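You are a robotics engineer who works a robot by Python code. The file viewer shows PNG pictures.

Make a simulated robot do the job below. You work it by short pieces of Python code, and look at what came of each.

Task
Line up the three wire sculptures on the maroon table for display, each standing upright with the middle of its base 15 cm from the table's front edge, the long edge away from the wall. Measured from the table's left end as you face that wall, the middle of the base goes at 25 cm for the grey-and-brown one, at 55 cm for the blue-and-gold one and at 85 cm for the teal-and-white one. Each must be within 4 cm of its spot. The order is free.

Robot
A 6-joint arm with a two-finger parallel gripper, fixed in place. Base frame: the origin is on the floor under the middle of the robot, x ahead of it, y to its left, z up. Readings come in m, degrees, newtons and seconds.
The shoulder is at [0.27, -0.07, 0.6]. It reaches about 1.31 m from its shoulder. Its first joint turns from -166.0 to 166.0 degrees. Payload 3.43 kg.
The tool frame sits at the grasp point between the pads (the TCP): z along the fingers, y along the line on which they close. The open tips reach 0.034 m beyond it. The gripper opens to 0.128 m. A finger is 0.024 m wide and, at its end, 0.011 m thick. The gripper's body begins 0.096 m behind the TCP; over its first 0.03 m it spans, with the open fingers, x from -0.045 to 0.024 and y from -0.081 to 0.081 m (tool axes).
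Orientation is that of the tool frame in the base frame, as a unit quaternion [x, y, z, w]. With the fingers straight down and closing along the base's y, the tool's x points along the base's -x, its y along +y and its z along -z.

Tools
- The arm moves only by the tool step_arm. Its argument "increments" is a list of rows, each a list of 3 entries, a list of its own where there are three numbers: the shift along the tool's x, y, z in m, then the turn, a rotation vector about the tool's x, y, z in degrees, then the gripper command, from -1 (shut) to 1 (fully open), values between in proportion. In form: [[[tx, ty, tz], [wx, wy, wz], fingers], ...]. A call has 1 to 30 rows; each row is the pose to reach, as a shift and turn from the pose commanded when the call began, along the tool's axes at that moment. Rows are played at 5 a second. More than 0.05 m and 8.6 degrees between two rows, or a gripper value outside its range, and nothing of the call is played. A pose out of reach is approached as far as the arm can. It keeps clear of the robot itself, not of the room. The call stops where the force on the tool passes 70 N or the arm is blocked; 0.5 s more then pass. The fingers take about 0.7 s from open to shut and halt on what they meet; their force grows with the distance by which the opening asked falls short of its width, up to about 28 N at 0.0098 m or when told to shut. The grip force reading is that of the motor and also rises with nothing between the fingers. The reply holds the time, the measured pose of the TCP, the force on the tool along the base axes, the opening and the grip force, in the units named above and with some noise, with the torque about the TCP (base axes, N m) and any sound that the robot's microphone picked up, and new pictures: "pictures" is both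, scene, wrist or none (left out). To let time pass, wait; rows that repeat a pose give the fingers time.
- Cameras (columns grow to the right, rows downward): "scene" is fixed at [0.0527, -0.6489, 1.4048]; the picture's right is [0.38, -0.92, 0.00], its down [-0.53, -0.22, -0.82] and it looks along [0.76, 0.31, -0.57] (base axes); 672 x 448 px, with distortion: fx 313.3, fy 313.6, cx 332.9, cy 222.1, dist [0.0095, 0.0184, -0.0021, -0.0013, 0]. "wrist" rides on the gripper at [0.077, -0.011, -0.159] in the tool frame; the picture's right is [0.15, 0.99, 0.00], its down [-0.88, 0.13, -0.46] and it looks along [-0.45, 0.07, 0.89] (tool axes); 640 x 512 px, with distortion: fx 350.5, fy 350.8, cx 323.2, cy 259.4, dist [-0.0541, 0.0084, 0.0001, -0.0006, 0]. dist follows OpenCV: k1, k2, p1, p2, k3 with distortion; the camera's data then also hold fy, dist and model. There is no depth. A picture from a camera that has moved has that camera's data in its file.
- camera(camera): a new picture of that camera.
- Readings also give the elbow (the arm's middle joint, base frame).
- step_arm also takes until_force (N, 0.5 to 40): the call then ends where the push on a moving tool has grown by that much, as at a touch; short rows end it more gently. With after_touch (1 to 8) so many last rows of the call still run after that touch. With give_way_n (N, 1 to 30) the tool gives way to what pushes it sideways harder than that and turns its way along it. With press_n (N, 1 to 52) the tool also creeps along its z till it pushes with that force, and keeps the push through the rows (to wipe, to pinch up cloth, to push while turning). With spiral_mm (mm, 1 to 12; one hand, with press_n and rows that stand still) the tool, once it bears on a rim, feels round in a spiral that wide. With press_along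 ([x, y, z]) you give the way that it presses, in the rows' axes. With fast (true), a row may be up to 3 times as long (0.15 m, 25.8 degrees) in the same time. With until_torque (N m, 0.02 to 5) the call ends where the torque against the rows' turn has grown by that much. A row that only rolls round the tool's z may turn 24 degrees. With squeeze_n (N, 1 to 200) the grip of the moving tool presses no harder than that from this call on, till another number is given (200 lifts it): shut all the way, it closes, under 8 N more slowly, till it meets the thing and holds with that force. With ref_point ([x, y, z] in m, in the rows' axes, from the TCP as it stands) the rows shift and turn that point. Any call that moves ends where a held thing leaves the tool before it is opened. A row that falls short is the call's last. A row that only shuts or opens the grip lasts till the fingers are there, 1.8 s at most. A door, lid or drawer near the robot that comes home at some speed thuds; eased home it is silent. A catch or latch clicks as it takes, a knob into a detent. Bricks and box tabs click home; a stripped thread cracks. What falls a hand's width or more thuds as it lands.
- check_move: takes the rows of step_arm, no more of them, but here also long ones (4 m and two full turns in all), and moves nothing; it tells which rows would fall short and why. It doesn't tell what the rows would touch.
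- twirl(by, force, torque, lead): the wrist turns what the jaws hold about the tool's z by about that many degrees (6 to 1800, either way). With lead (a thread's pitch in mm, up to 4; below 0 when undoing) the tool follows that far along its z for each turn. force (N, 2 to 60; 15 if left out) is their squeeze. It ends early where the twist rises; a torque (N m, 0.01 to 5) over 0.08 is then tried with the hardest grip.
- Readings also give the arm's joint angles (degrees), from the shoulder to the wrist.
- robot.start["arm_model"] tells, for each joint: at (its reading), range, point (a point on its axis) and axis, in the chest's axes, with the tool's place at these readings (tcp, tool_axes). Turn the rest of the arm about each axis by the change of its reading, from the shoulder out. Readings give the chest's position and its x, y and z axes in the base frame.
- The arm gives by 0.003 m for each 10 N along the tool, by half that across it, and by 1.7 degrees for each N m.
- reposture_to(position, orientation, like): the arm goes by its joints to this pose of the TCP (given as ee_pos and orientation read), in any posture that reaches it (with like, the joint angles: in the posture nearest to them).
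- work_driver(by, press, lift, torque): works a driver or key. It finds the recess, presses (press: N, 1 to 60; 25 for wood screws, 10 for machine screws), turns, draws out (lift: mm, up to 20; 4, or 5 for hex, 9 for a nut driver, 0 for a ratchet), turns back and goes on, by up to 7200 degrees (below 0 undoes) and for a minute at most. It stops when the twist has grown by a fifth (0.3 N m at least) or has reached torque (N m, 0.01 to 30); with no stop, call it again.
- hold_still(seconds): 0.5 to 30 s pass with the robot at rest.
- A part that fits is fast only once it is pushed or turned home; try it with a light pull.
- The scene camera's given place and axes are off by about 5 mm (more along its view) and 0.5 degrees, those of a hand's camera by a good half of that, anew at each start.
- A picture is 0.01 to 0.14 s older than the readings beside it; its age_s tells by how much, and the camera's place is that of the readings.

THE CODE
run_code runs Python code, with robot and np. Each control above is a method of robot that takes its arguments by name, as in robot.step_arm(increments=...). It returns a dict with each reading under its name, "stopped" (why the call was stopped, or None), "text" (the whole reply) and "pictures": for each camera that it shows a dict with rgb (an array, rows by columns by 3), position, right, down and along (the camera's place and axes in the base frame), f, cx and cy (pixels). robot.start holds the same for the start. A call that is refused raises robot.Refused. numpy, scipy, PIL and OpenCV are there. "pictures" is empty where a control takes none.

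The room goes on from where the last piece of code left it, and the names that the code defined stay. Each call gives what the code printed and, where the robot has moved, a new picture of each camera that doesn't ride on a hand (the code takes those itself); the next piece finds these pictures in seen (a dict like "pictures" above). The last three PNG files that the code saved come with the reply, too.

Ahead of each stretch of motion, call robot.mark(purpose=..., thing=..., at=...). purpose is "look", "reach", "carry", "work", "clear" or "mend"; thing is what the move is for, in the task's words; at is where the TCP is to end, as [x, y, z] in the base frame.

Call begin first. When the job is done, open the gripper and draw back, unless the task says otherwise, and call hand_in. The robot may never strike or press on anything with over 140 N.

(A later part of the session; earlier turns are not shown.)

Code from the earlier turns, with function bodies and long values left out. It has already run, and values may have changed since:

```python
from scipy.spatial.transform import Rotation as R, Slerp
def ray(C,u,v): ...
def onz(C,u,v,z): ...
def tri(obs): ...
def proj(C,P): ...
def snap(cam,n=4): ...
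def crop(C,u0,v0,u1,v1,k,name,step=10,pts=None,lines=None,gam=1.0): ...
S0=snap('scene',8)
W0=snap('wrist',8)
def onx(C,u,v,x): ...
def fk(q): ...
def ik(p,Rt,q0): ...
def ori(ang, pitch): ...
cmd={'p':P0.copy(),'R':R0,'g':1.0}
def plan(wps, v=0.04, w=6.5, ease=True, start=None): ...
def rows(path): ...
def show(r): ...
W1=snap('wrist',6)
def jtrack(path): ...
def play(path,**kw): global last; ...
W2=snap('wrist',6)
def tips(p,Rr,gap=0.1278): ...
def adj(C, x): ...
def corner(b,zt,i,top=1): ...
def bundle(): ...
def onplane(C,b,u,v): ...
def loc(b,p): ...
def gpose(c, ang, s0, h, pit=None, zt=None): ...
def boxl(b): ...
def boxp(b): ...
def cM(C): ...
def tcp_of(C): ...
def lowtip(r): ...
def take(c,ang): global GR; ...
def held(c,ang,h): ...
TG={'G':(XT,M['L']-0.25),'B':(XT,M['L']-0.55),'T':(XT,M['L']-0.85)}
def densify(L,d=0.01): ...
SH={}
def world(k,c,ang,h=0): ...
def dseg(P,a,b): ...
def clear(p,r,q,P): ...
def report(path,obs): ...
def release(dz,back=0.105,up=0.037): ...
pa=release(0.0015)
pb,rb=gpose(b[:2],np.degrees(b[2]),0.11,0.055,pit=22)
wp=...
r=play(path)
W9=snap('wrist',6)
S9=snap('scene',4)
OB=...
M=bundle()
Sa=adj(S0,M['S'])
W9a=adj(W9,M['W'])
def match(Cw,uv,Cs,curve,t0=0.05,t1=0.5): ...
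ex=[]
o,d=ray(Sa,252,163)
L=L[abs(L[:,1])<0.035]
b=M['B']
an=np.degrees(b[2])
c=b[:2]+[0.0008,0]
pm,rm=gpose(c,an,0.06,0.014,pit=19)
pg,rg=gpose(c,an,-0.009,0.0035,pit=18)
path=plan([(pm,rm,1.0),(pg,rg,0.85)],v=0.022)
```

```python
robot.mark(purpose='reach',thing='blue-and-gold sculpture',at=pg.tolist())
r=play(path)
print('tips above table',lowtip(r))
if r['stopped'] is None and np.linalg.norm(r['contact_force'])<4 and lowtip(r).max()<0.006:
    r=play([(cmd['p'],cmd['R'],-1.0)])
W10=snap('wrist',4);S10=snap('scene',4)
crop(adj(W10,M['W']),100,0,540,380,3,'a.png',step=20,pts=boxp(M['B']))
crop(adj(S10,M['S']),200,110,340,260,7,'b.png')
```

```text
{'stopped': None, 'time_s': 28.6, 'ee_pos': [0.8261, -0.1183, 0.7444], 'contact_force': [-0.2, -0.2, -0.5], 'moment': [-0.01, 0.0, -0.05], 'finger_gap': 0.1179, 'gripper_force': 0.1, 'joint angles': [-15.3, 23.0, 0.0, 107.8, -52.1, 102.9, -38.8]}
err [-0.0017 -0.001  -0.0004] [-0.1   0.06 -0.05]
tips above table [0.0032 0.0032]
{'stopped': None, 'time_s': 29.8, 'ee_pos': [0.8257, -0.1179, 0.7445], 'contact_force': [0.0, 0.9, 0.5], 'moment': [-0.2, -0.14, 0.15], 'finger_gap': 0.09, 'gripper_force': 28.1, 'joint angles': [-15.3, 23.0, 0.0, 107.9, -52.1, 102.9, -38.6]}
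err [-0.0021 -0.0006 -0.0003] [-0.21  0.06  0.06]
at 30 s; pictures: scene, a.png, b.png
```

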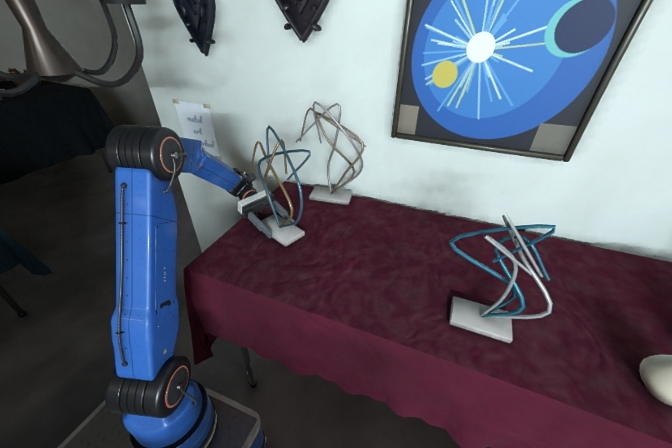

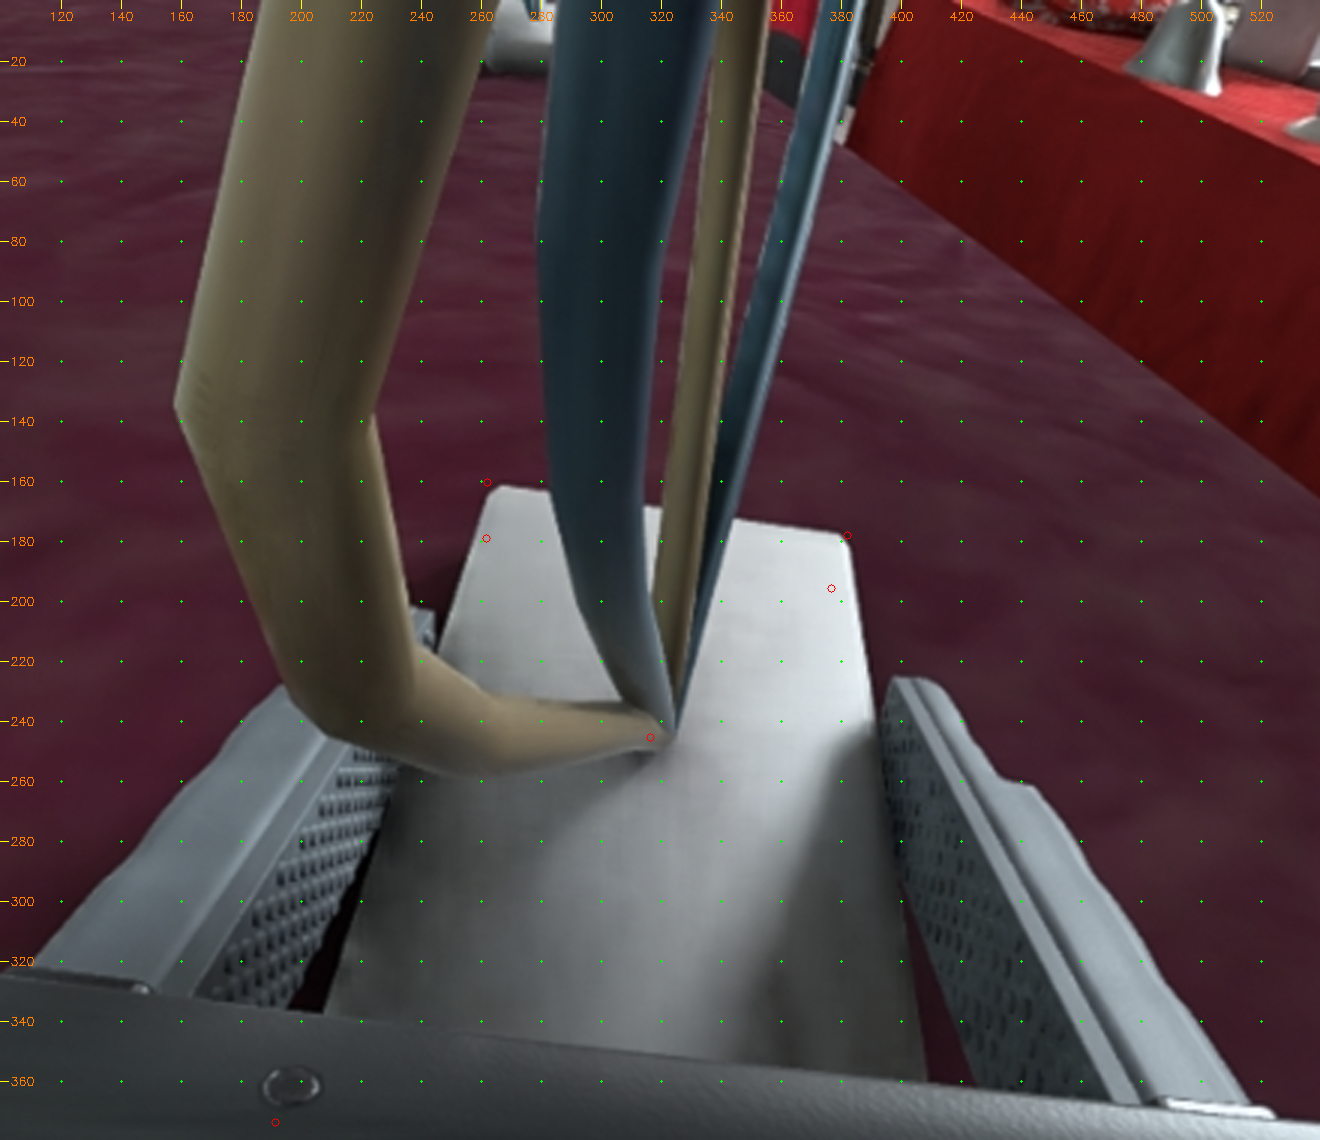

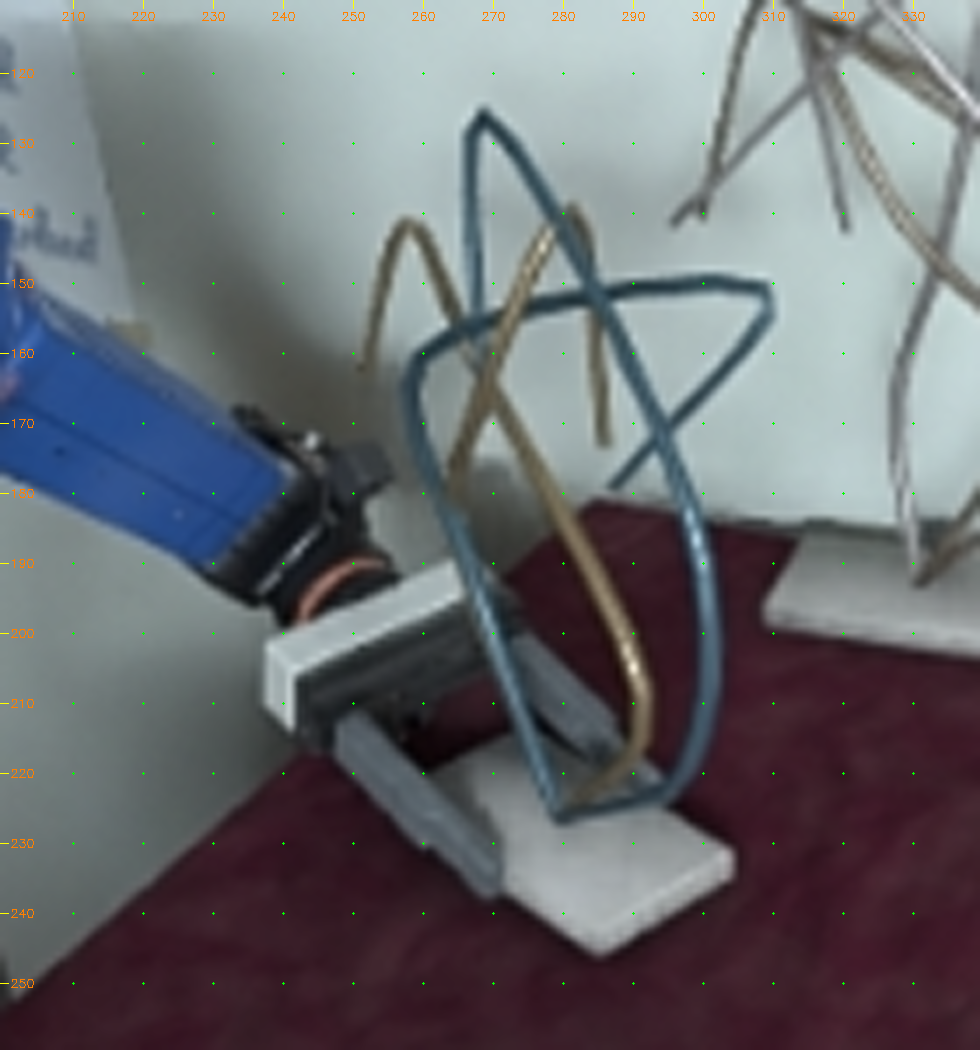

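```python
cmd['p']=cmd['p']+np.array([-0.0015,-0.0008,-0.0003])
take(M['B'][:2]+np.array([-0.001,0.0004]),an)
t=np.array(TG['B']);c=GR['c'][:2]
robot.mark(purpose='carry',thing='blue-and-gold sculpture',at=held(t,90,0)[0].tolist())
path=plan([held(c+[-0.001,-0.003],an,0.016),held(c+[-0.015,-0.035],an+1,0.03),held(t+[0.008,0.05],89,0.028)],v=0.02,w=3)
r=play(path)
W11=snap('wrist',4);S11=snap('scene',4)
crop(W11,100,0,540,380,2,'a.png',step=20)
crop(adj(S11,M['S']),270,120,570,360,4,'b.png')
```

```text
{'stopped': None, 'time_s': 34.3, 'ee_pos': [0.6992, -0.4416, 0.7717], 'contact_force': [-0.9, 0.2, -7.8], 'moment': [0.4, 0.01, 0.02], 'finger_gap': 0.09, 'gripper_force': 27.7, 'joint angles': [17.0, 3.0, 0.0, 132.1, -87.6, 65.8, -48.2]}
err [ 0.0012 -0.0014 -0.0008] [ 0.53  0.27 -0.  ]
at 34 s; pictures: scene, a.png, b.png
```

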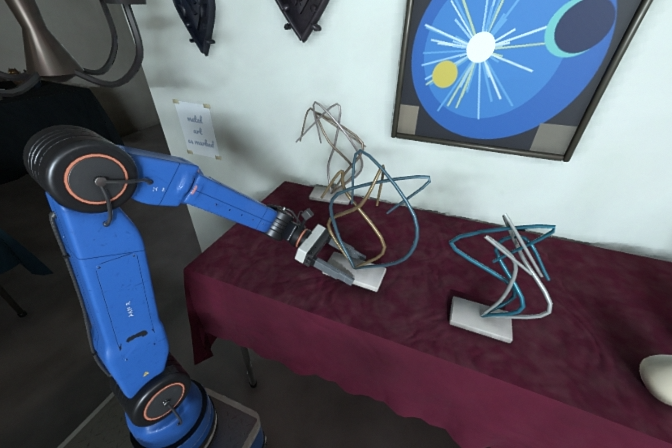

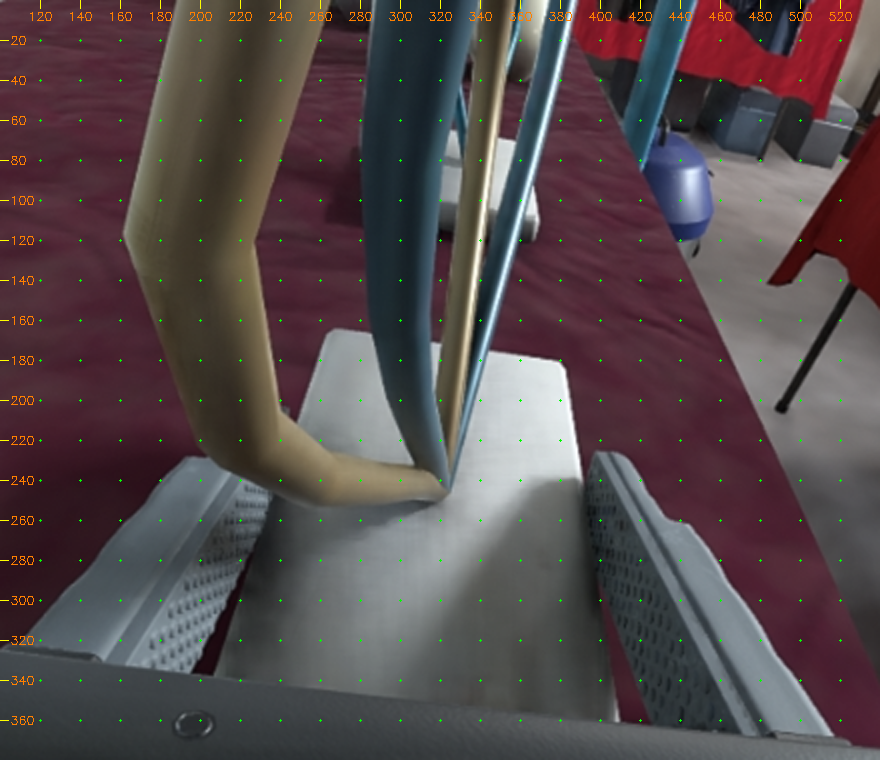

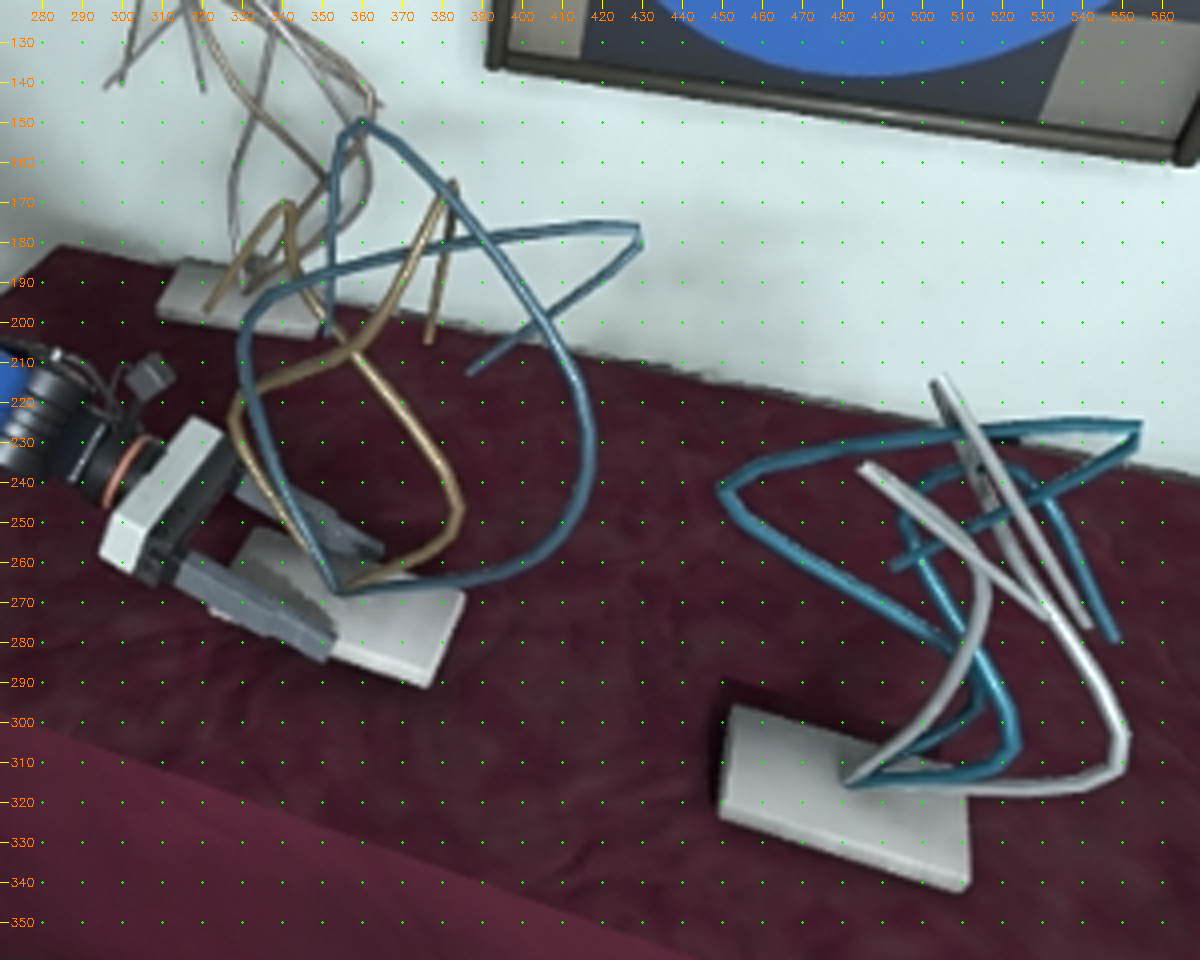

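```python
S11a=adj(S11,M['S']);bb=[t[0]+0.008,t[1]+0.05,np.radians(89)]
WB=[[(354,267),(392,264),(405,258),(414,246),(417,230),(413,213),(395,184),(372,156),(360,149),(354,158),(351,203)],[(354,267),(336,232),(329,207),(335,195),(355,186),(400,178),(429,177),(429,181),(386,213)],
[(354,267),(378,257),(385,246),(376,228),(345,192),(341,170),(333,178),(321,197)],[(354,267),(329,228),(329,219),(358,207),(370,190),(382,164),(376,205)]]
SH['B']=np.vstack([densify(np.array([[s,0,h-0.028] for s,h in [onplane(S11a,bb,*p) for p in w_]])) for w_ in WB])
print(SH['B'][SH['B'][:,0].argmin()],SH['B'][SH['B'][:,0].argmax()])
from scipy.spatial.distance import cdist
for h in (0,0.02): print(cdist(world('B',t,90,h),world('T',TG['T'],90)).min())
W12=snap('wrist',1);crop(W12,100,0,540,380,2,'a.png',step=20)
```

```text
[-0.1554  0.      0.3365] [0.1034 0.     0.2331]
0.03400606565069121
0.028296197295635078
at 34 s; pictures: a.png
```

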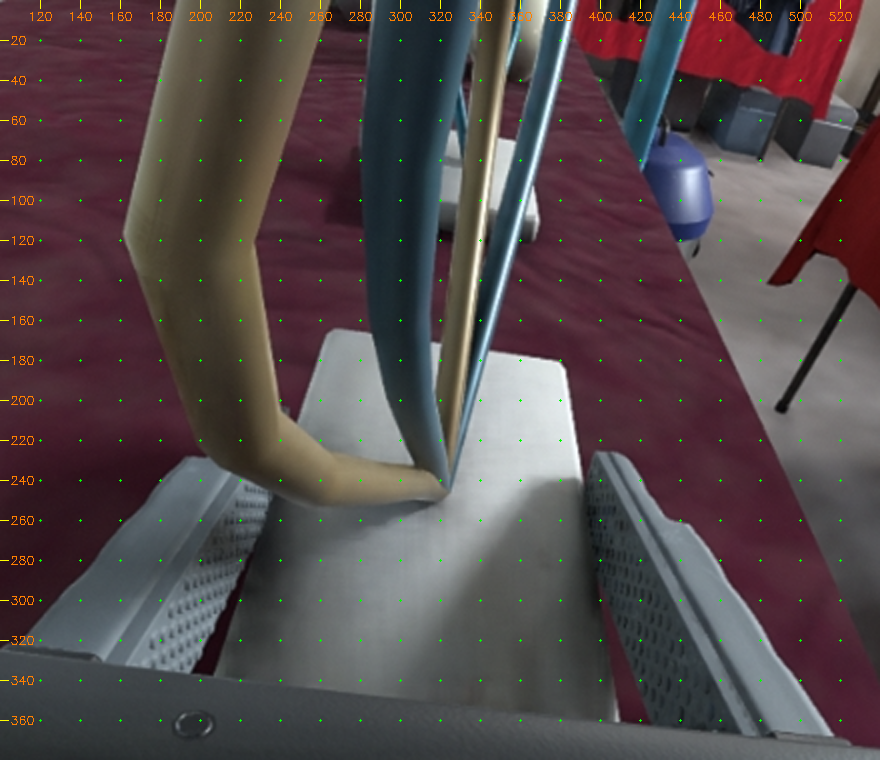

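```python
def lev(w,deg):
    p,Rr,g=w;k=p+Rr.apply([-0.008,0,0.022]);X=R.from_euler('x',-deg,degrees=True)
    return k+X.apply(p-k),X*Rr,g
tb=t+[-0.001,0.003]
path=plan([lev(held(tb+[0,0.006],90,0.011),1.6),lev(held(tb,90,-0.001),1.6)],v=0.011,w=2)
r=play(path)
W13=snap('wrist',3);S13=snap('scene',3)
crop(W13,100,0,540,380,2,'a.png',step=20)
crop(adj(S13,M['S']),270,120,570,360,4,'b.png',pts=[[*TG[k],M['zt']+.017] for k in 'GBT'])
```

```text
{'stopped': None, 'time_s': 36.1, 'ee_pos': [0.6891, -0.4863, 0.7442], 'contact_force': [-2.2, 2.7, -0.9], 'moment': [0.75, -0.08, 0.28], 'finger_gap': 0.0901, 'gripper_force': 28.2, 'joint angles': [22.7, 6.2, 0.0, 134.1, -96.9, 63.0, -41.4]}
err [0.0004 0.0005 0.0013] [0.04 0.11 0.02]
at 36 s; pictures: scene, a.png, b.png
```

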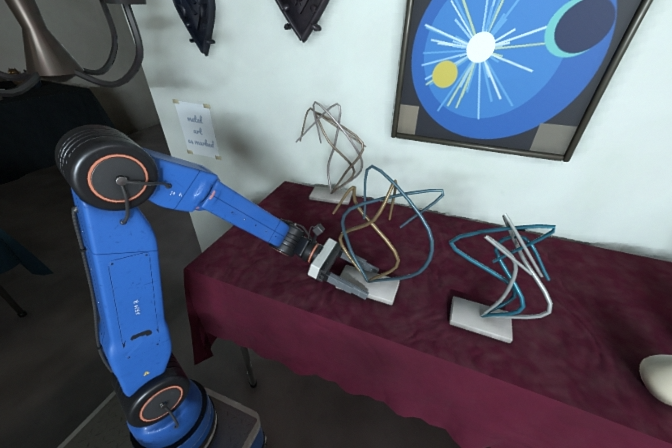

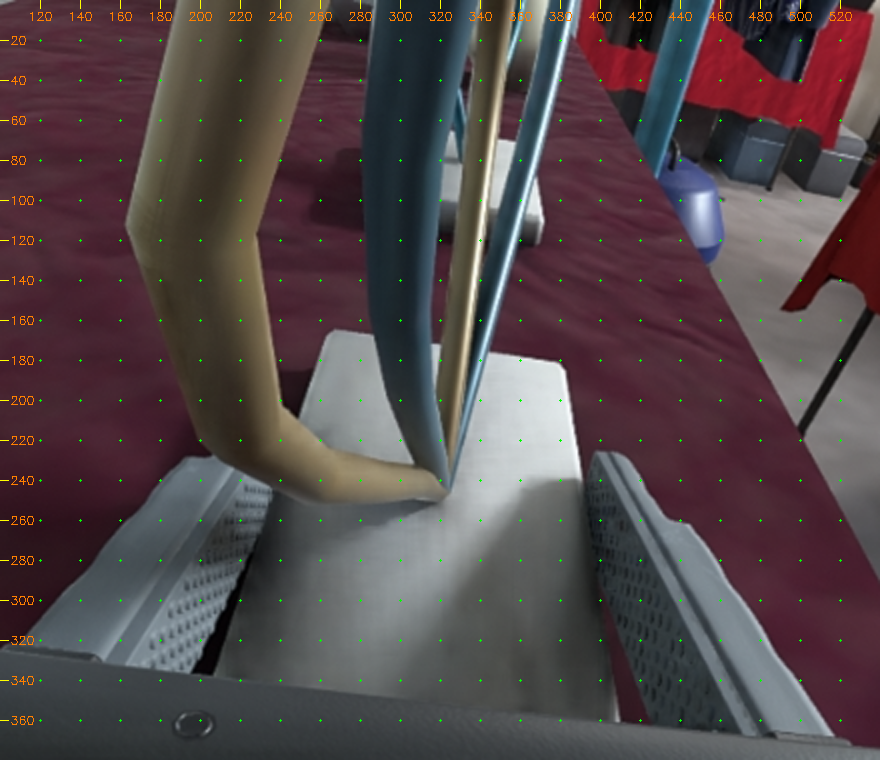

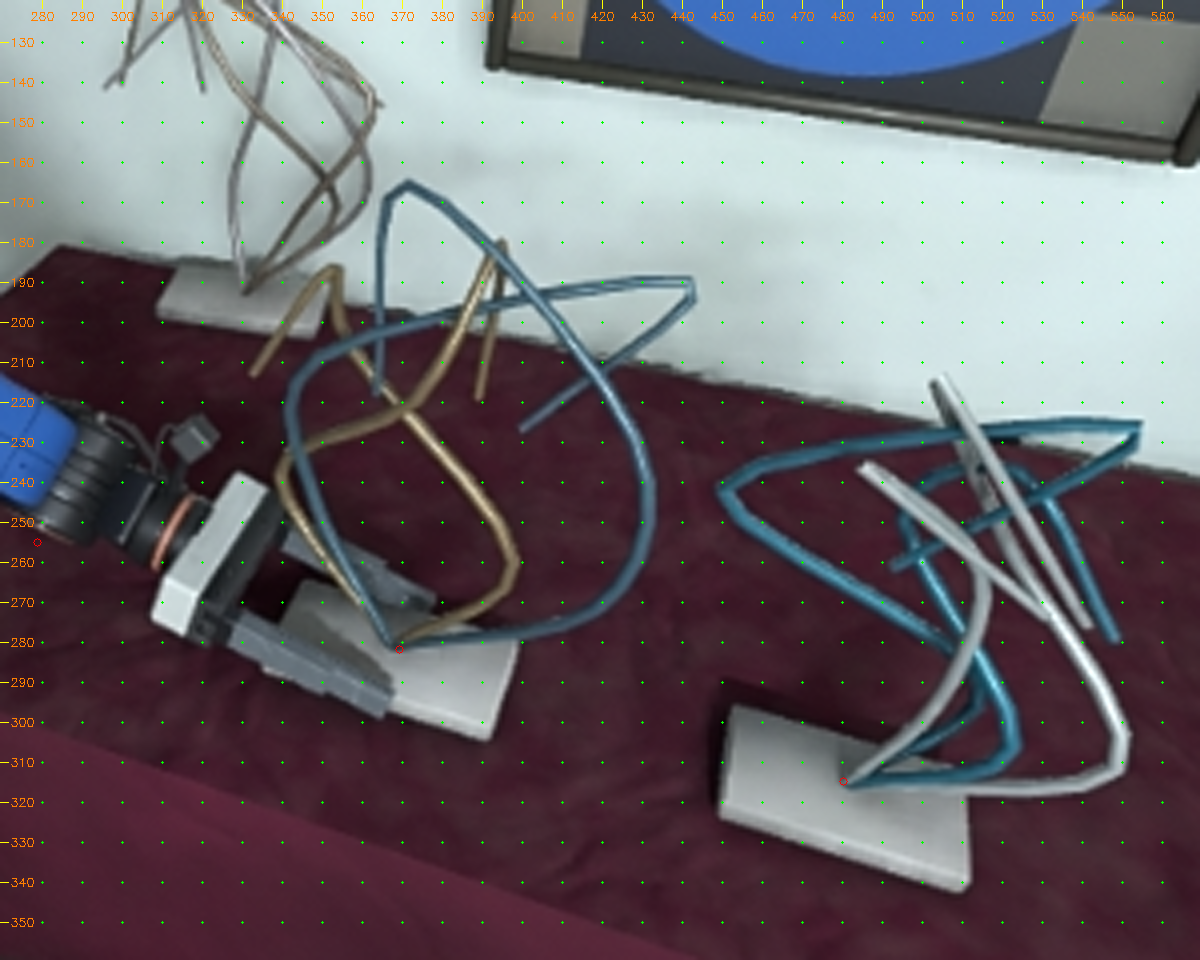

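```python
W0a=adj(W0,M['W']);W1a=adj(W1,M['W'])
print('wall/floor',onz(W0a,300,292,0),onz(W0a,440,309,0),onz(W1a,317,310,0),onz(W1a,455,337,0))
print('table back',onz(adj(W2,M['W']),36,52,M['zt']),onz(adj(W2,M['W']),0,131,M['zt']),onz(W9a,0,46,M['zt']),onz(W9a,35,0,M['zt']),onz(Sa,285,181,M['zt']))
crop(W9a,0,90,110,250,6,'a.png',pts=boxp(M['G']))
crop(Sa,280,90,380,215,9,'b.png',pts=boxp(M['G']))
```

```text
wall/floor [1.2011 0.0667 0.    ] [1.2033 0.6921 0.    ] [1.2048 0.1123 0.    ] [1.2006 0.7352 0.    ]
table back [ 1.1585 -1.6216  0.7193] [ 1.1631 -1.311   0.7193] [ 1.1596 -0.5144  0.7193] [ 1.1607 -0.7361  0.7193] [1.1559 0.035  0.7193]
at 36 s; pictures: a.png, b.png
```

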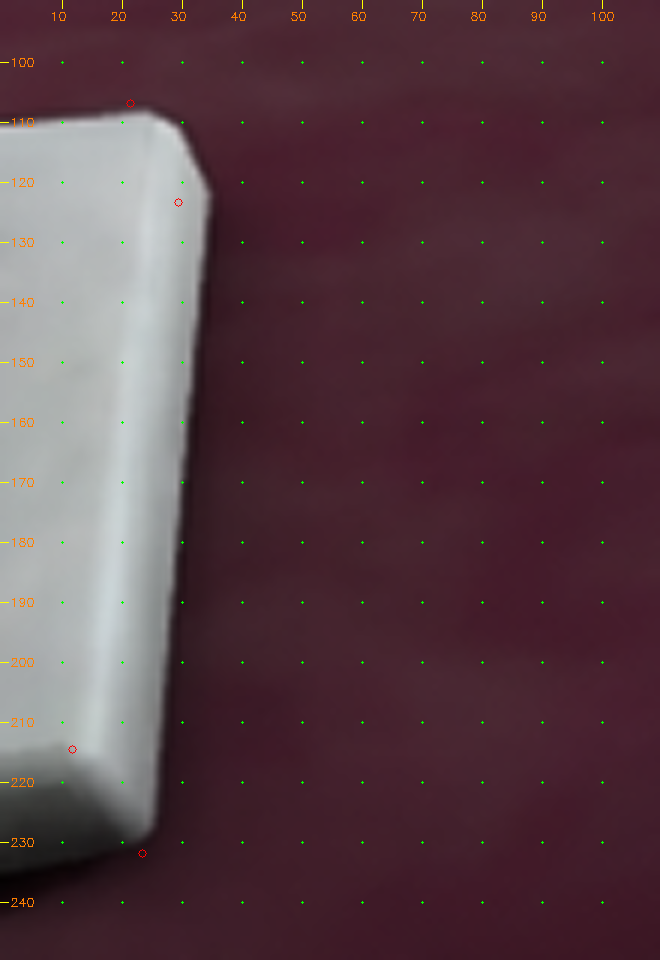

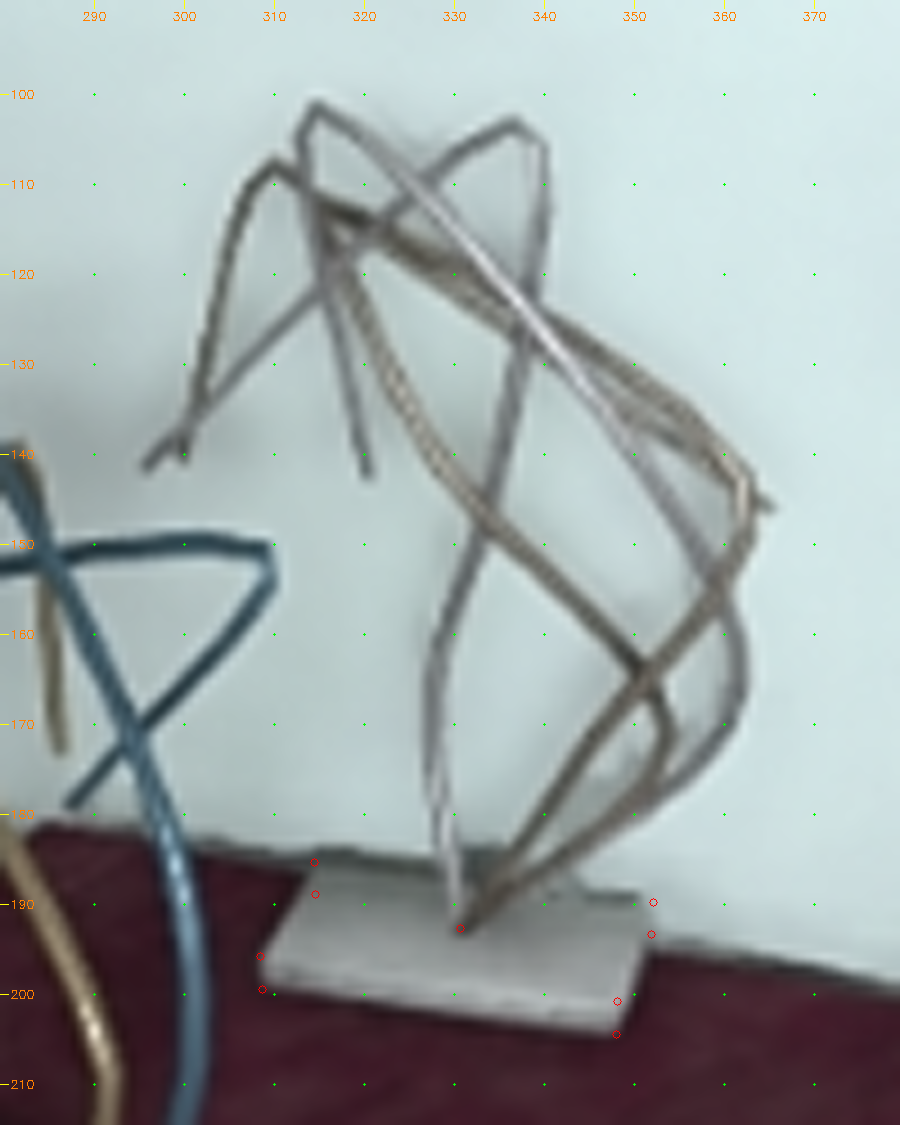

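```python
OB+=[('W',W9,'G','RF',1,27.5,107.5),('W',W9,'G','RF',0,35,122),('W',W9,'G','LF',1,16,214.5),('W',W9,'G','LF',0,25.3,230.5)]
M=bundle();Sa=adj(S0,M['S'])
b=M['G'];an=np.degrees(b[2]);print(an)
obs={'B':world('B',tb,90),'G':world('G',b[:2],an)}
p=cmd['p'];Rr=cmd['R'];e=p+[0,0.125,0.025]
pa=[(p,Rr,0.9)]+plan([(p+[0,0.05,0.008],Rr,0.9),(e,Rr,0.9)],v=0.03,start=dict(p=p,R=Rr,g=0.9))
pq,rq=gpose(b[:2],an,0.10,0.038,pit=20)
path=plan([((0.80,-0.18,0.795),ori(95,20),0.8),((0.97,-0.08,0.795),ori(99,20),0.72),(pq,rq,0.72)],v=0.04,start=dict(p=e,R=Rr,g=0.9))
report(pa+path,obs)
```

```text
S [ 0.0044 -0.005   0.0058 -0.0185  0.003  -0.0044] +- [0.0028 0.0022 0.001  0.0023 0.0026 0.0014]
W [ 0.0022 -0.0017 -0.0034  0.0034  0.0029  0.0008] +- [0.0004 0.0005 0.001  0.0013 0.0013 0.0019]
tip 0.0324 +- 0.0009
zt 0.7196 +- 0.0006
F 0.5386 +- 0.0007
L 0.0411 +- 0.0012
T [ 0.6233 -0.9684  1.2765  0.1416  0.0901  0.0174] +- [0.0004 0.001  0.0035 0.0008 0.0005 0.0005]
B [ 0.8201 -0.1356  1.2083  0.1674  0.0896  0.0159] +- [0.0004 0.0007 0.0038 0.0008 0.0005 0.0006]
G [ 1.111  -0.2105  1.7194  0.1664  0.0939  0.0161] +- [0.0023 0.0014 0.0038 0.0013 0.0046 0.0006]
res [-0.5  0.   1.   0.4  0.1 -0.   0.3 -0.2  2.1  0.2 -0.7 -0.8  0.3  0.4
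 -0.  -0.   0.5 -0.9 -0.2 -1.3 -0.2 -0.5  0.5 -0.3  0.4  0.1  0.2  0.6
  0.1  0.7 -0.2  1.2 -0.9 -1.7  0.4  0.1 -1.8  0.8  0.2  0.6  0.4 -0.3
  0.4  0.7  1.4  1.   0.   1.2  0.5  0.3  0.2  0.5  0.1  0.3 -0.6  0.2
  1.   0.8  0.6 -0.3 -0.3  0.3  0.2  0.4 -0.   0.3  0.6  0.3 -0.   0.5
 -0.6  0.4 -0.   1.  -0.5 -0.5  0.6 -0.2  0.7  0.3  0.2 -0.6  0.2  0.6
  0.2 -0.3 -1.4 -0.7  0.2 -0.2 -0.4  0.4 -0.7  0.3  0.9 -0.1  0.5 -0.6
  0.2 -0.3 -0.5 -1.5 -0.7  0.6 -1.1  1.  -0.2 -0.2 -0.3 -0.  -0.  -0.9
  0.2 -0.5 -0.9  0.4 -0.7 -0.4  1.4  0.7  0.3  0.7  0.7 -1.1  0.   0.3
  0.3 -0.5 -0.7 -0.9 -1.9 -0.8 -0.5 -0.2  0.   0.9 -1.   0.7 -2.1  0.3
 -0.5  0.7 -0.6 -0.8  0.7  0.6  0.2 -0.8]
98.51405185788414
[ 0.689 -0.487  0.743] [ 23.   7. 134. -97.  63. -41.] {'B': ('f1', 0.044), 'G': ('fore', 0.355)}
[ 0.689 -0.478  0.744] [ 22.   6. 134. -96.  64. -41.] {'B': ('f1', 0.044), 'G': ('fore', 0.354)}
[ 0.689 -0.461  0.747] [ 20.   6. 135. -94.  65. -41.] {'B': ('f1', 0.044), 'G': ('body', 0.353)}
[ 0.689 -0.436  0.751] [ 17.   5. 136. -92.  67. -42.] {'B': ('f1', 0.049), 'G': ('body', 0.348)}
[ 0.689 -0.412  0.756] [ 14.   4. 136. -89.  69. -42.] {'B': ('f1', 0.058), 'G': ('body', 0.345)}
[ 0.689 -0.387  0.761] [ 10.   3. 136. -87.  71. -43.] {'B': ('f1', 0.071), 'G': ('body', 0.342)}
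[ 0.689 -0.37   0.766] [  8.   2. 136. -85.  72. -44.] {'B': ('f1', 0.08), 'G': ('body', 0.341)}
[ 0.689 -0.362  0.768] [  7.   2. 136. -84.  73. -44.] {'B': ('f1', 0.085), 'G': ('body', 0.34)}
[ 0.693 -0.348  0.77 ] [  5.   2. 136. -82.  74. -44.] {'B': ('f1', 0.091), 'G': ('body', 0.336)}
[ 0.704 -0.322  0.775] [  2.   2. 135. -80.  76. -45.] {'B': ('f1', 0.105), 'G': ('body', 0.326)}
[ 0.721 -0.287  0.782] [ -3.   2. 133. -76.  78. -46.] {'B': ('f1', 0.127), 'G': ('body', 0.31)}
[ 0.74  -0.253  0.788] [ -7.   3. 130. -74.  80. -47.] {'B': ('f1', 0.15), 'G': ('f2', 0.29)}
[ 0.762 -0.223  0.792] [-10.   5. 127. -72.  82. -48.] {'B': ('f1', 0.174), 'G': ('f2', 0.267)}
[ 0.785 -0.195  0.795] [-13.   7. 124. -70.  83. -49.] {'B': ('f1', 0.199), 'G': ('f2', 0.242)}
[ 0.81  -0.17   0.795] [-15.   9. 121. -69.  84. -50.] {'B': ('f1', 0.225), 'G': ('f2', 0.216)}
[ 0.839 -0.145  0.795] [-16.  12. 117. -68.  85. -50.] {'B': ('f1', 0.256), 'G': ('f2', 0.189)}
[ 0.871 -0.119  0.795] [-18.  15. 113. -68.  86. -51.] {'B': ('f1', 0.289), 'G': ('f2', 0.164)}
[ 0.906 -0.098  0.795] [-19.  18. 108. -67.  87. -53.] {'B': ('f1', 0.321), 'G': ('f2', 0.143)}
[ 0.941 -0.084  0.795] [-19.  21. 104. -68.  87. -54.] {'B': ('f1', 0.349), 'G': ('f2', 0.125)}
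[ 0.977 -0.08   0.795] [-18.  24.  99. -68.  87. -56.] {'B': ('up', 0.367), 'G': ('f2', 0.109)}
[ 1.013 -0.08   0.792] [-17.  27.  94. -68.  87. -58.] {'B': ('up', 0.358), 'G': ('f2', 0.099)}
[ 1.051 -0.081  0.787] [-17.  31.  89. -69.  87. -60.] {'B': ('up', 0.351), 'G': ('f2', 0.093)}
[ 1.078 -0.083  0.783] [-16.  33.  84. -69.  87. -62.] {'B': ('up', 0.345), 'G': ('f2', 0.094)}
[ 1.092 -0.084  0.78 ] [-16.  35.  82. -69.  87. -62.] {'B': ('up', 0.343), 'G': ('f2', 0.097)}
at 36 s; pictures: none, as the robot has not moved
```

```python
robot.mark(purpose='clear',thing='blue-and-gold sculpture',at=e.tolist())
r=play(pa)
assert r['stopped'] is None and r['finger_gap']>0.11
W14=snap('wrist',3)
robot.mark(purpose='reach',thing='grey-and-brown sculpture',at=pq.tolist())
r=play(path)
W15=snap('wrist',6);S15=snap('scene',4)
crop(adj(W15,M['W']),0,0,640,380,2,'a.png',step=20)
crop(adj(W15,M['W']),210,90,430,290,5,'b.png',pts=boxp(M['G']))
crop(adj(S15,M['S']),160,60,600,380,3,'c.png',step=20,pts=[[*TG[k],M['zt']+.017] for k in 'GBT'])
```

```text
{'stopped': None, 'time_s': 39.1, 'ee_pos': [0.6896, -0.3605, 0.7673], 'contact_force': [0.9, -0.6, -0.5], 'moment': [0.03, 0.03, 0.02], 'finger_gap': 0.1218, 'gripper_force': 0.0, 'joint angles': [6.8, 1.4, 0.0, 136.3, -84.0, 73.3, -44.2]}
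err [ 0.0009  0.0013 -0.0006] [-0.12  0.11  0.42]
{'stopped': None, 'time_s': 42.7, 'ee_pos': [1.0933, -0.0815, 0.7774], 'contact_force': [-1.0, 0.1, 0.6], 'moment': [0.01, 0.01, -0.01], 'finger_gap': 0.1089, 'gripper_force': 0.1, 'joint angles': [-15.7, 34.7, 0.0, 82.1, -69.1, 87.4, -62.6]}
err [ 0.0013  0.0026 -0.0031] [-0.15  0.23  0.03]
at 43 s; pictures: scene, a.png, b.png, c.png
```

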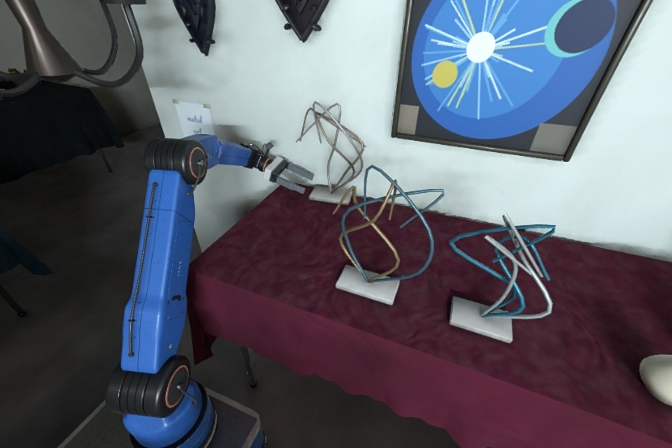

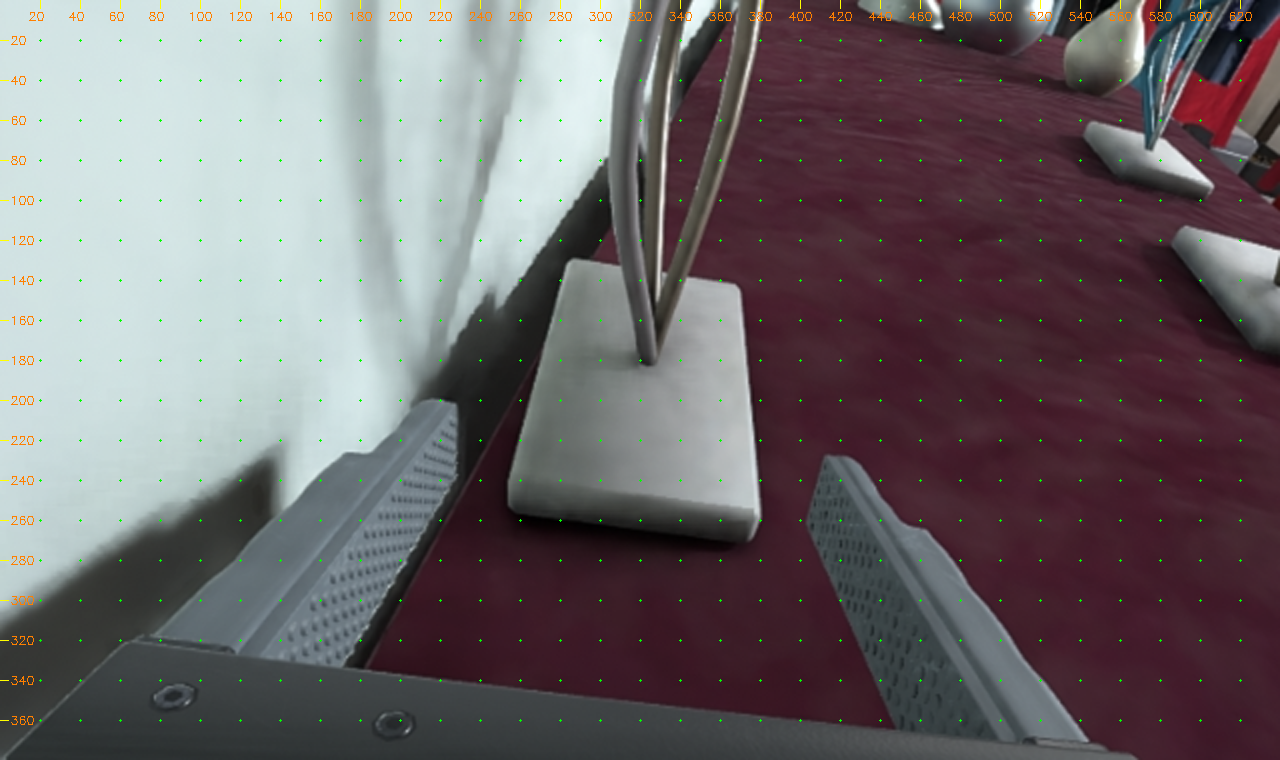

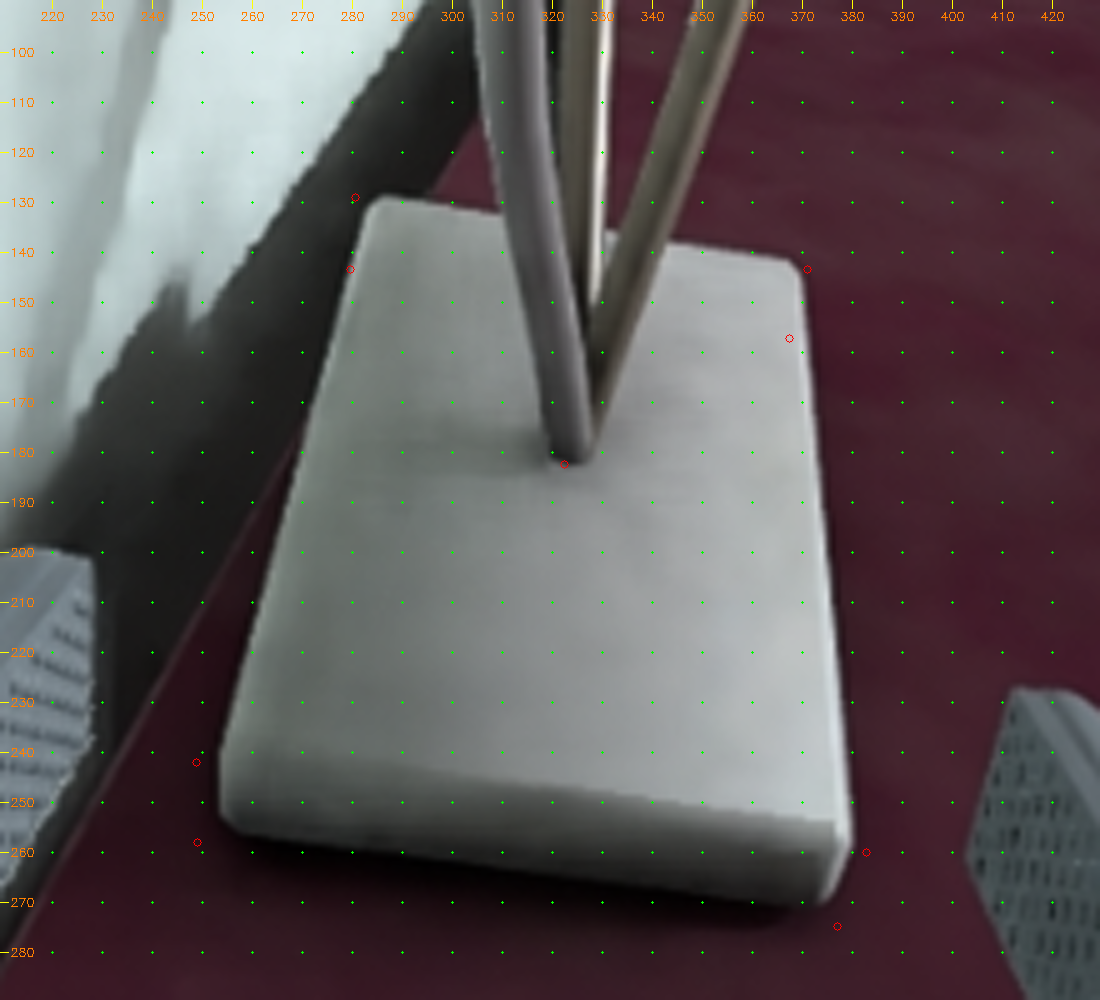

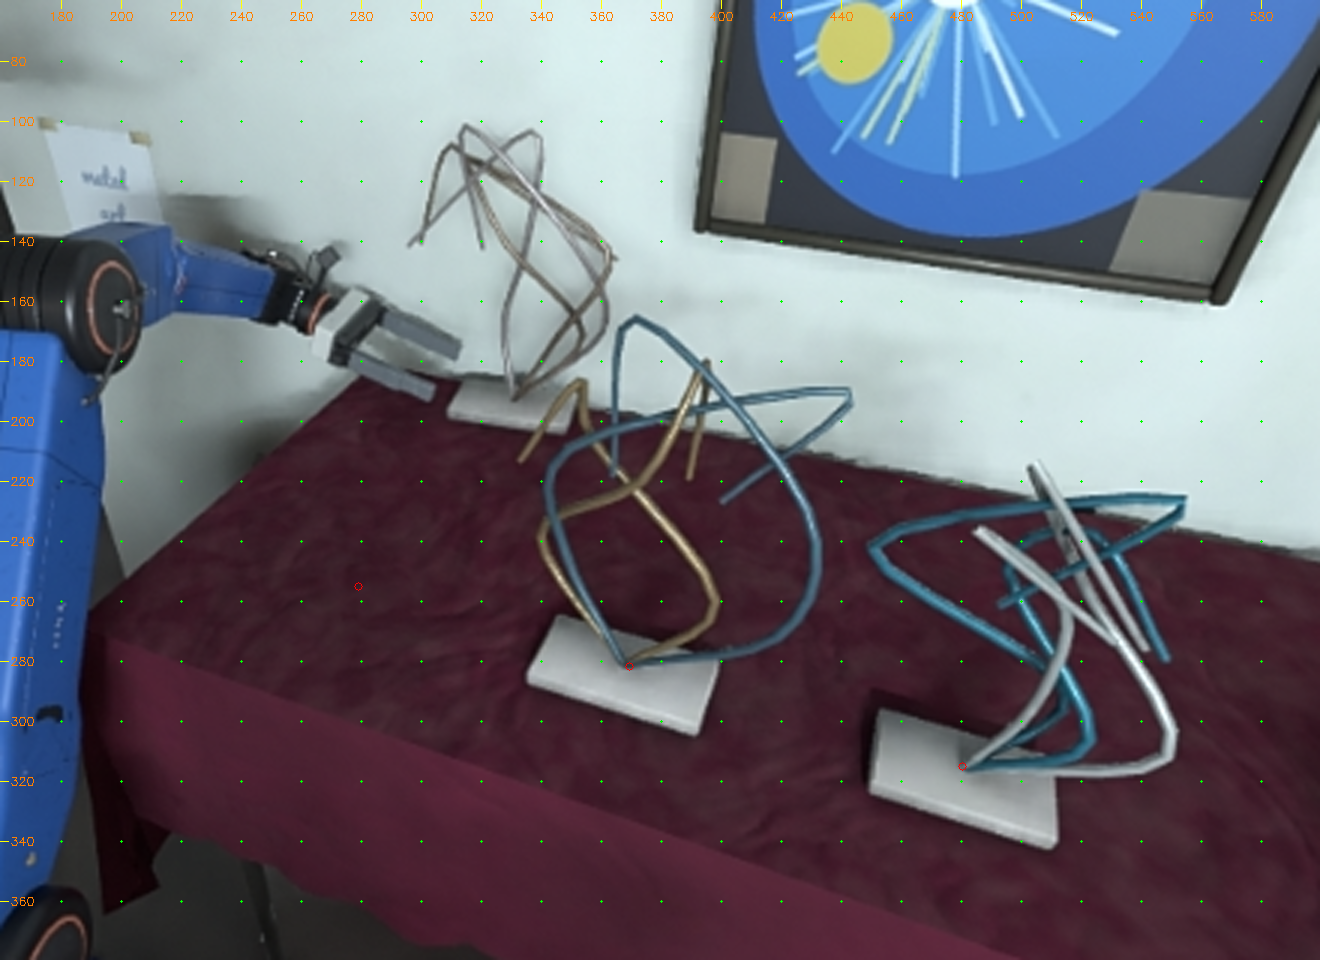

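```python
OB+=[('W',W15,'G','RB',1,283.5,128),('W',W15,'G','RF',1,370,141.8),('W',W15,'G','LF',1,380.3,256.5),('W',W15,'G','LF',0,375,272),('W',W15,'G','LB',1,253.2,239.5),('W',W15,'G','LB',0,253.5,256),('W',W15,'G','C',1,323.5,180)]
M=bundle();b=M['G'];an=np.degrees(b[2]);print(an,tcp_of(W15)[0],last['ee_pos'],tcp_of(W10)[0])
cmd['p']=cmd['p']+np.array([0.001,0.002,-0.0025])
pm,rm=gpose(b[:2],an,0.05,0.015,pit=19.5);pg,rg=gpose(b[:2],an,-0.025,0.0035,pit=19)
path=plan([(pm,rm,0.72),(pg,rg,0.72)],v=0.022)
report(path,{'G':world('G',b[:2],an)})
print('far finger x',(pg+rg.apply([0,-0.066,0.034]))[0],(pg+rg.apply([0,-0.073,0.0]))[0],(pg+rg.apply([0.024,-0.081,-0.096]))[0])
```

```text
S [ 0.0022 -0.0058  0.0058 -0.0194  0.0055 -0.0041] +- [0.0026 0.0021 0.001  0.0021 0.0024 0.0013]
W [ 0.0019 -0.0015 -0.0045  0.0035  0.0035  0.0042] +- [0.0004 0.0005 0.0008 0.0011 0.0013 0.0013]
tip 0.0322 +- 0.0008
zt 0.7191 +- 0.0006
F 0.5381 +- 0.0007
L 0.0412 +- 0.0012
T [ 0.623  -0.9689  1.2734  0.1423  0.0906  0.0176] +- [0.0004 0.0009 0.0032 0.0008 0.0005 0.0005]
B [ 0.8198 -0.136   1.2057  0.168   0.09    0.0161] +- [0.0004 0.0007 0.0035 0.0008 0.0005 0.0005]
G [ 1.1105 -0.2136  1.7149  0.1673  0.0905  0.0166] +- [0.0004 0.001  0.0025 0.0009 0.0004 0.0004]
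res [-0.6 -0.1  0.8  0.2  0.2  0.1  0.3 -0.   2.1 -0.  -0.8 -0.9  0.4  0.4
  0.   0.   0.3 -0.9 -0.4 -1.2 -0.2 -0.6  0.4 -0.4  0.1  0.1  0.1  1.
  0.1  0.9 -0.3  1.3 -0.8 -1.6  0.7 -0.  -1.5  0.7  0.3  0.4  0.5 -0.4
  0.3  0.7  1.7  0.8  0.4  1.1  0.6  0.2  0.7  0.3  0.6  0.2  0.2  0.2
  1.6  1.3  0.8 -0.   0.2  0.4  0.3  0.6 -0.   0.4  0.6  0.   0.   0.5
 -0.6  0.2  0.1  1.  -0.5 -0.4  0.4 -0.1  0.5 -0.   0.  -0.8  0.2  0.5
  0.3 -0.3 -1.6 -0.7  0.1 -0.5 -0.2  0.6 -1.5 -0.8  0.5 -0.7  0.2  0.4
 -0.2  0.1  0.8  0.6  0.1  0.3  0.   0.2 -0.3  0.2 -0.1  0.9  1.  -0.1
  0.7  0.1 -1.  -1.8 -0.9  0.2 -1.2  1.  -0.2 -0.2 -0.1 -0.1 -0.5 -1.
 -0.2 -0.6 -1.2  0.2 -0.9 -0.7  1.2  0.1  0.5  0.9  0.4 -0.8  0.3  0.1
  0.4 -0.1 -0.4 -0.9 -2.3 -0.8 -0.5 -0.5  0.1  0.4 -1.2  0.7 -2.2  0.6
 -0.5  0.6 -0.5 -1.1  0.7  0.7  0.8 -0.9]
98.25908580641807 [ 1.0953 -0.0812  0.7788] [1.0933, -0.0815, 0.7774] [ 0.8272 -0.1181  0.7447]
[ 1.094 -0.088  0.775] [-15.  35.  82. -69.  87. -62.] {'G': ('f1', 0.095)}
[ 1.095 -0.1    0.769] [-14.  35.  83. -70.  86. -62.] {'G': ('f1', 0.086)}
[ 1.097 -0.118  0.762] [-13.  35.  84. -70.  85. -61.] {'G': ('f1', 0.073)}
[ 1.099 -0.136  0.757] [-12.  35.  84. -71.  84. -61.] {'G': ('f1', 0.061)}
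[ 1.102 -0.154  0.753] [-11.  35.  85. -72.  82. -61.] {'G': ('f2', 0.05)}
[ 1.104 -0.172  0.749] [ -9.  35.  85. -73.  81. -61.] {'G': ('f2', 0.045)}
[ 1.107 -0.191  0.747] [ -8.  36.  85. -73.  80. -61.] {'G': ('f2', 0.045)}
[ 1.109 -0.204  0.745] [ -7.  36.  85. -74.  79. -61.] {'G': ('f2', 0.045)}
[ 1.11  -0.21   0.745] [ -7.  36.  85. -74.  79. -61.] {'G': ('f2', 0.045)}
far finger x 1.1799667794275375 1.182276186752128 1.1782766019161086
at 43 s; pictures: none, as the robot has not moved
```

```python
robot.mark(purpose='reach',thing='grey-and-brown sculpture',at=pg.tolist())
r=play(path)
print('tips above table',lowtip(r))
if r['stopped'] is None and np.linalg.norm(r['contact_force'])<4 and lowtip(r).max()<0.0065:
    r=play([(cmd['p'],cmd['R'],-1.0)])
W16=snap('wrist',4);S16=snap('scene',4)
crop(adj(W16,M['W']),100,0,540,380,2,'a.png',step=20,pts=boxp(M['G']))
crop(adj(S16,M['S']),240,85,390,225,6,'b.png')
```

```text
{'stopped': None, 'time_s': 44.9, 'ee_pos': [1.11, -0.2109, 0.7456], 'contact_force': [0.3, -0.1, 0.8], 'moment': [0.03, 0.01, 0.0], 'finger_gap': 0.1089, 'gripper_force': 0.0, 'joint angles': [-6.6, 35.3, 0.0, 85.4, -74.5, 79.1, -61.1]}
err [-0.     -0.0005  0.0006] [-0.08  0.12  0.02]
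tips above table [0.0042 0.004 ]
{'stopped': None, 'time_s': 46.0, 'ee_pos': [1.1102, -0.211, 0.7459], 'contact_force': [-3.2, 0.4, 3.5], 'moment': [0.02, 0.15, -0.29], 'finger_gap': 0.0899, 'gripper_force': 27.8, 'joint angles': [-6.6, 35.4, 0.0, 85.3, -74.4, 79.2, -61.2]}
err [ 0.0002 -0.0006  0.0009] [-0.02  0.19 -0.03]
at 46 s; pictures: scene, a.png, b.png
```

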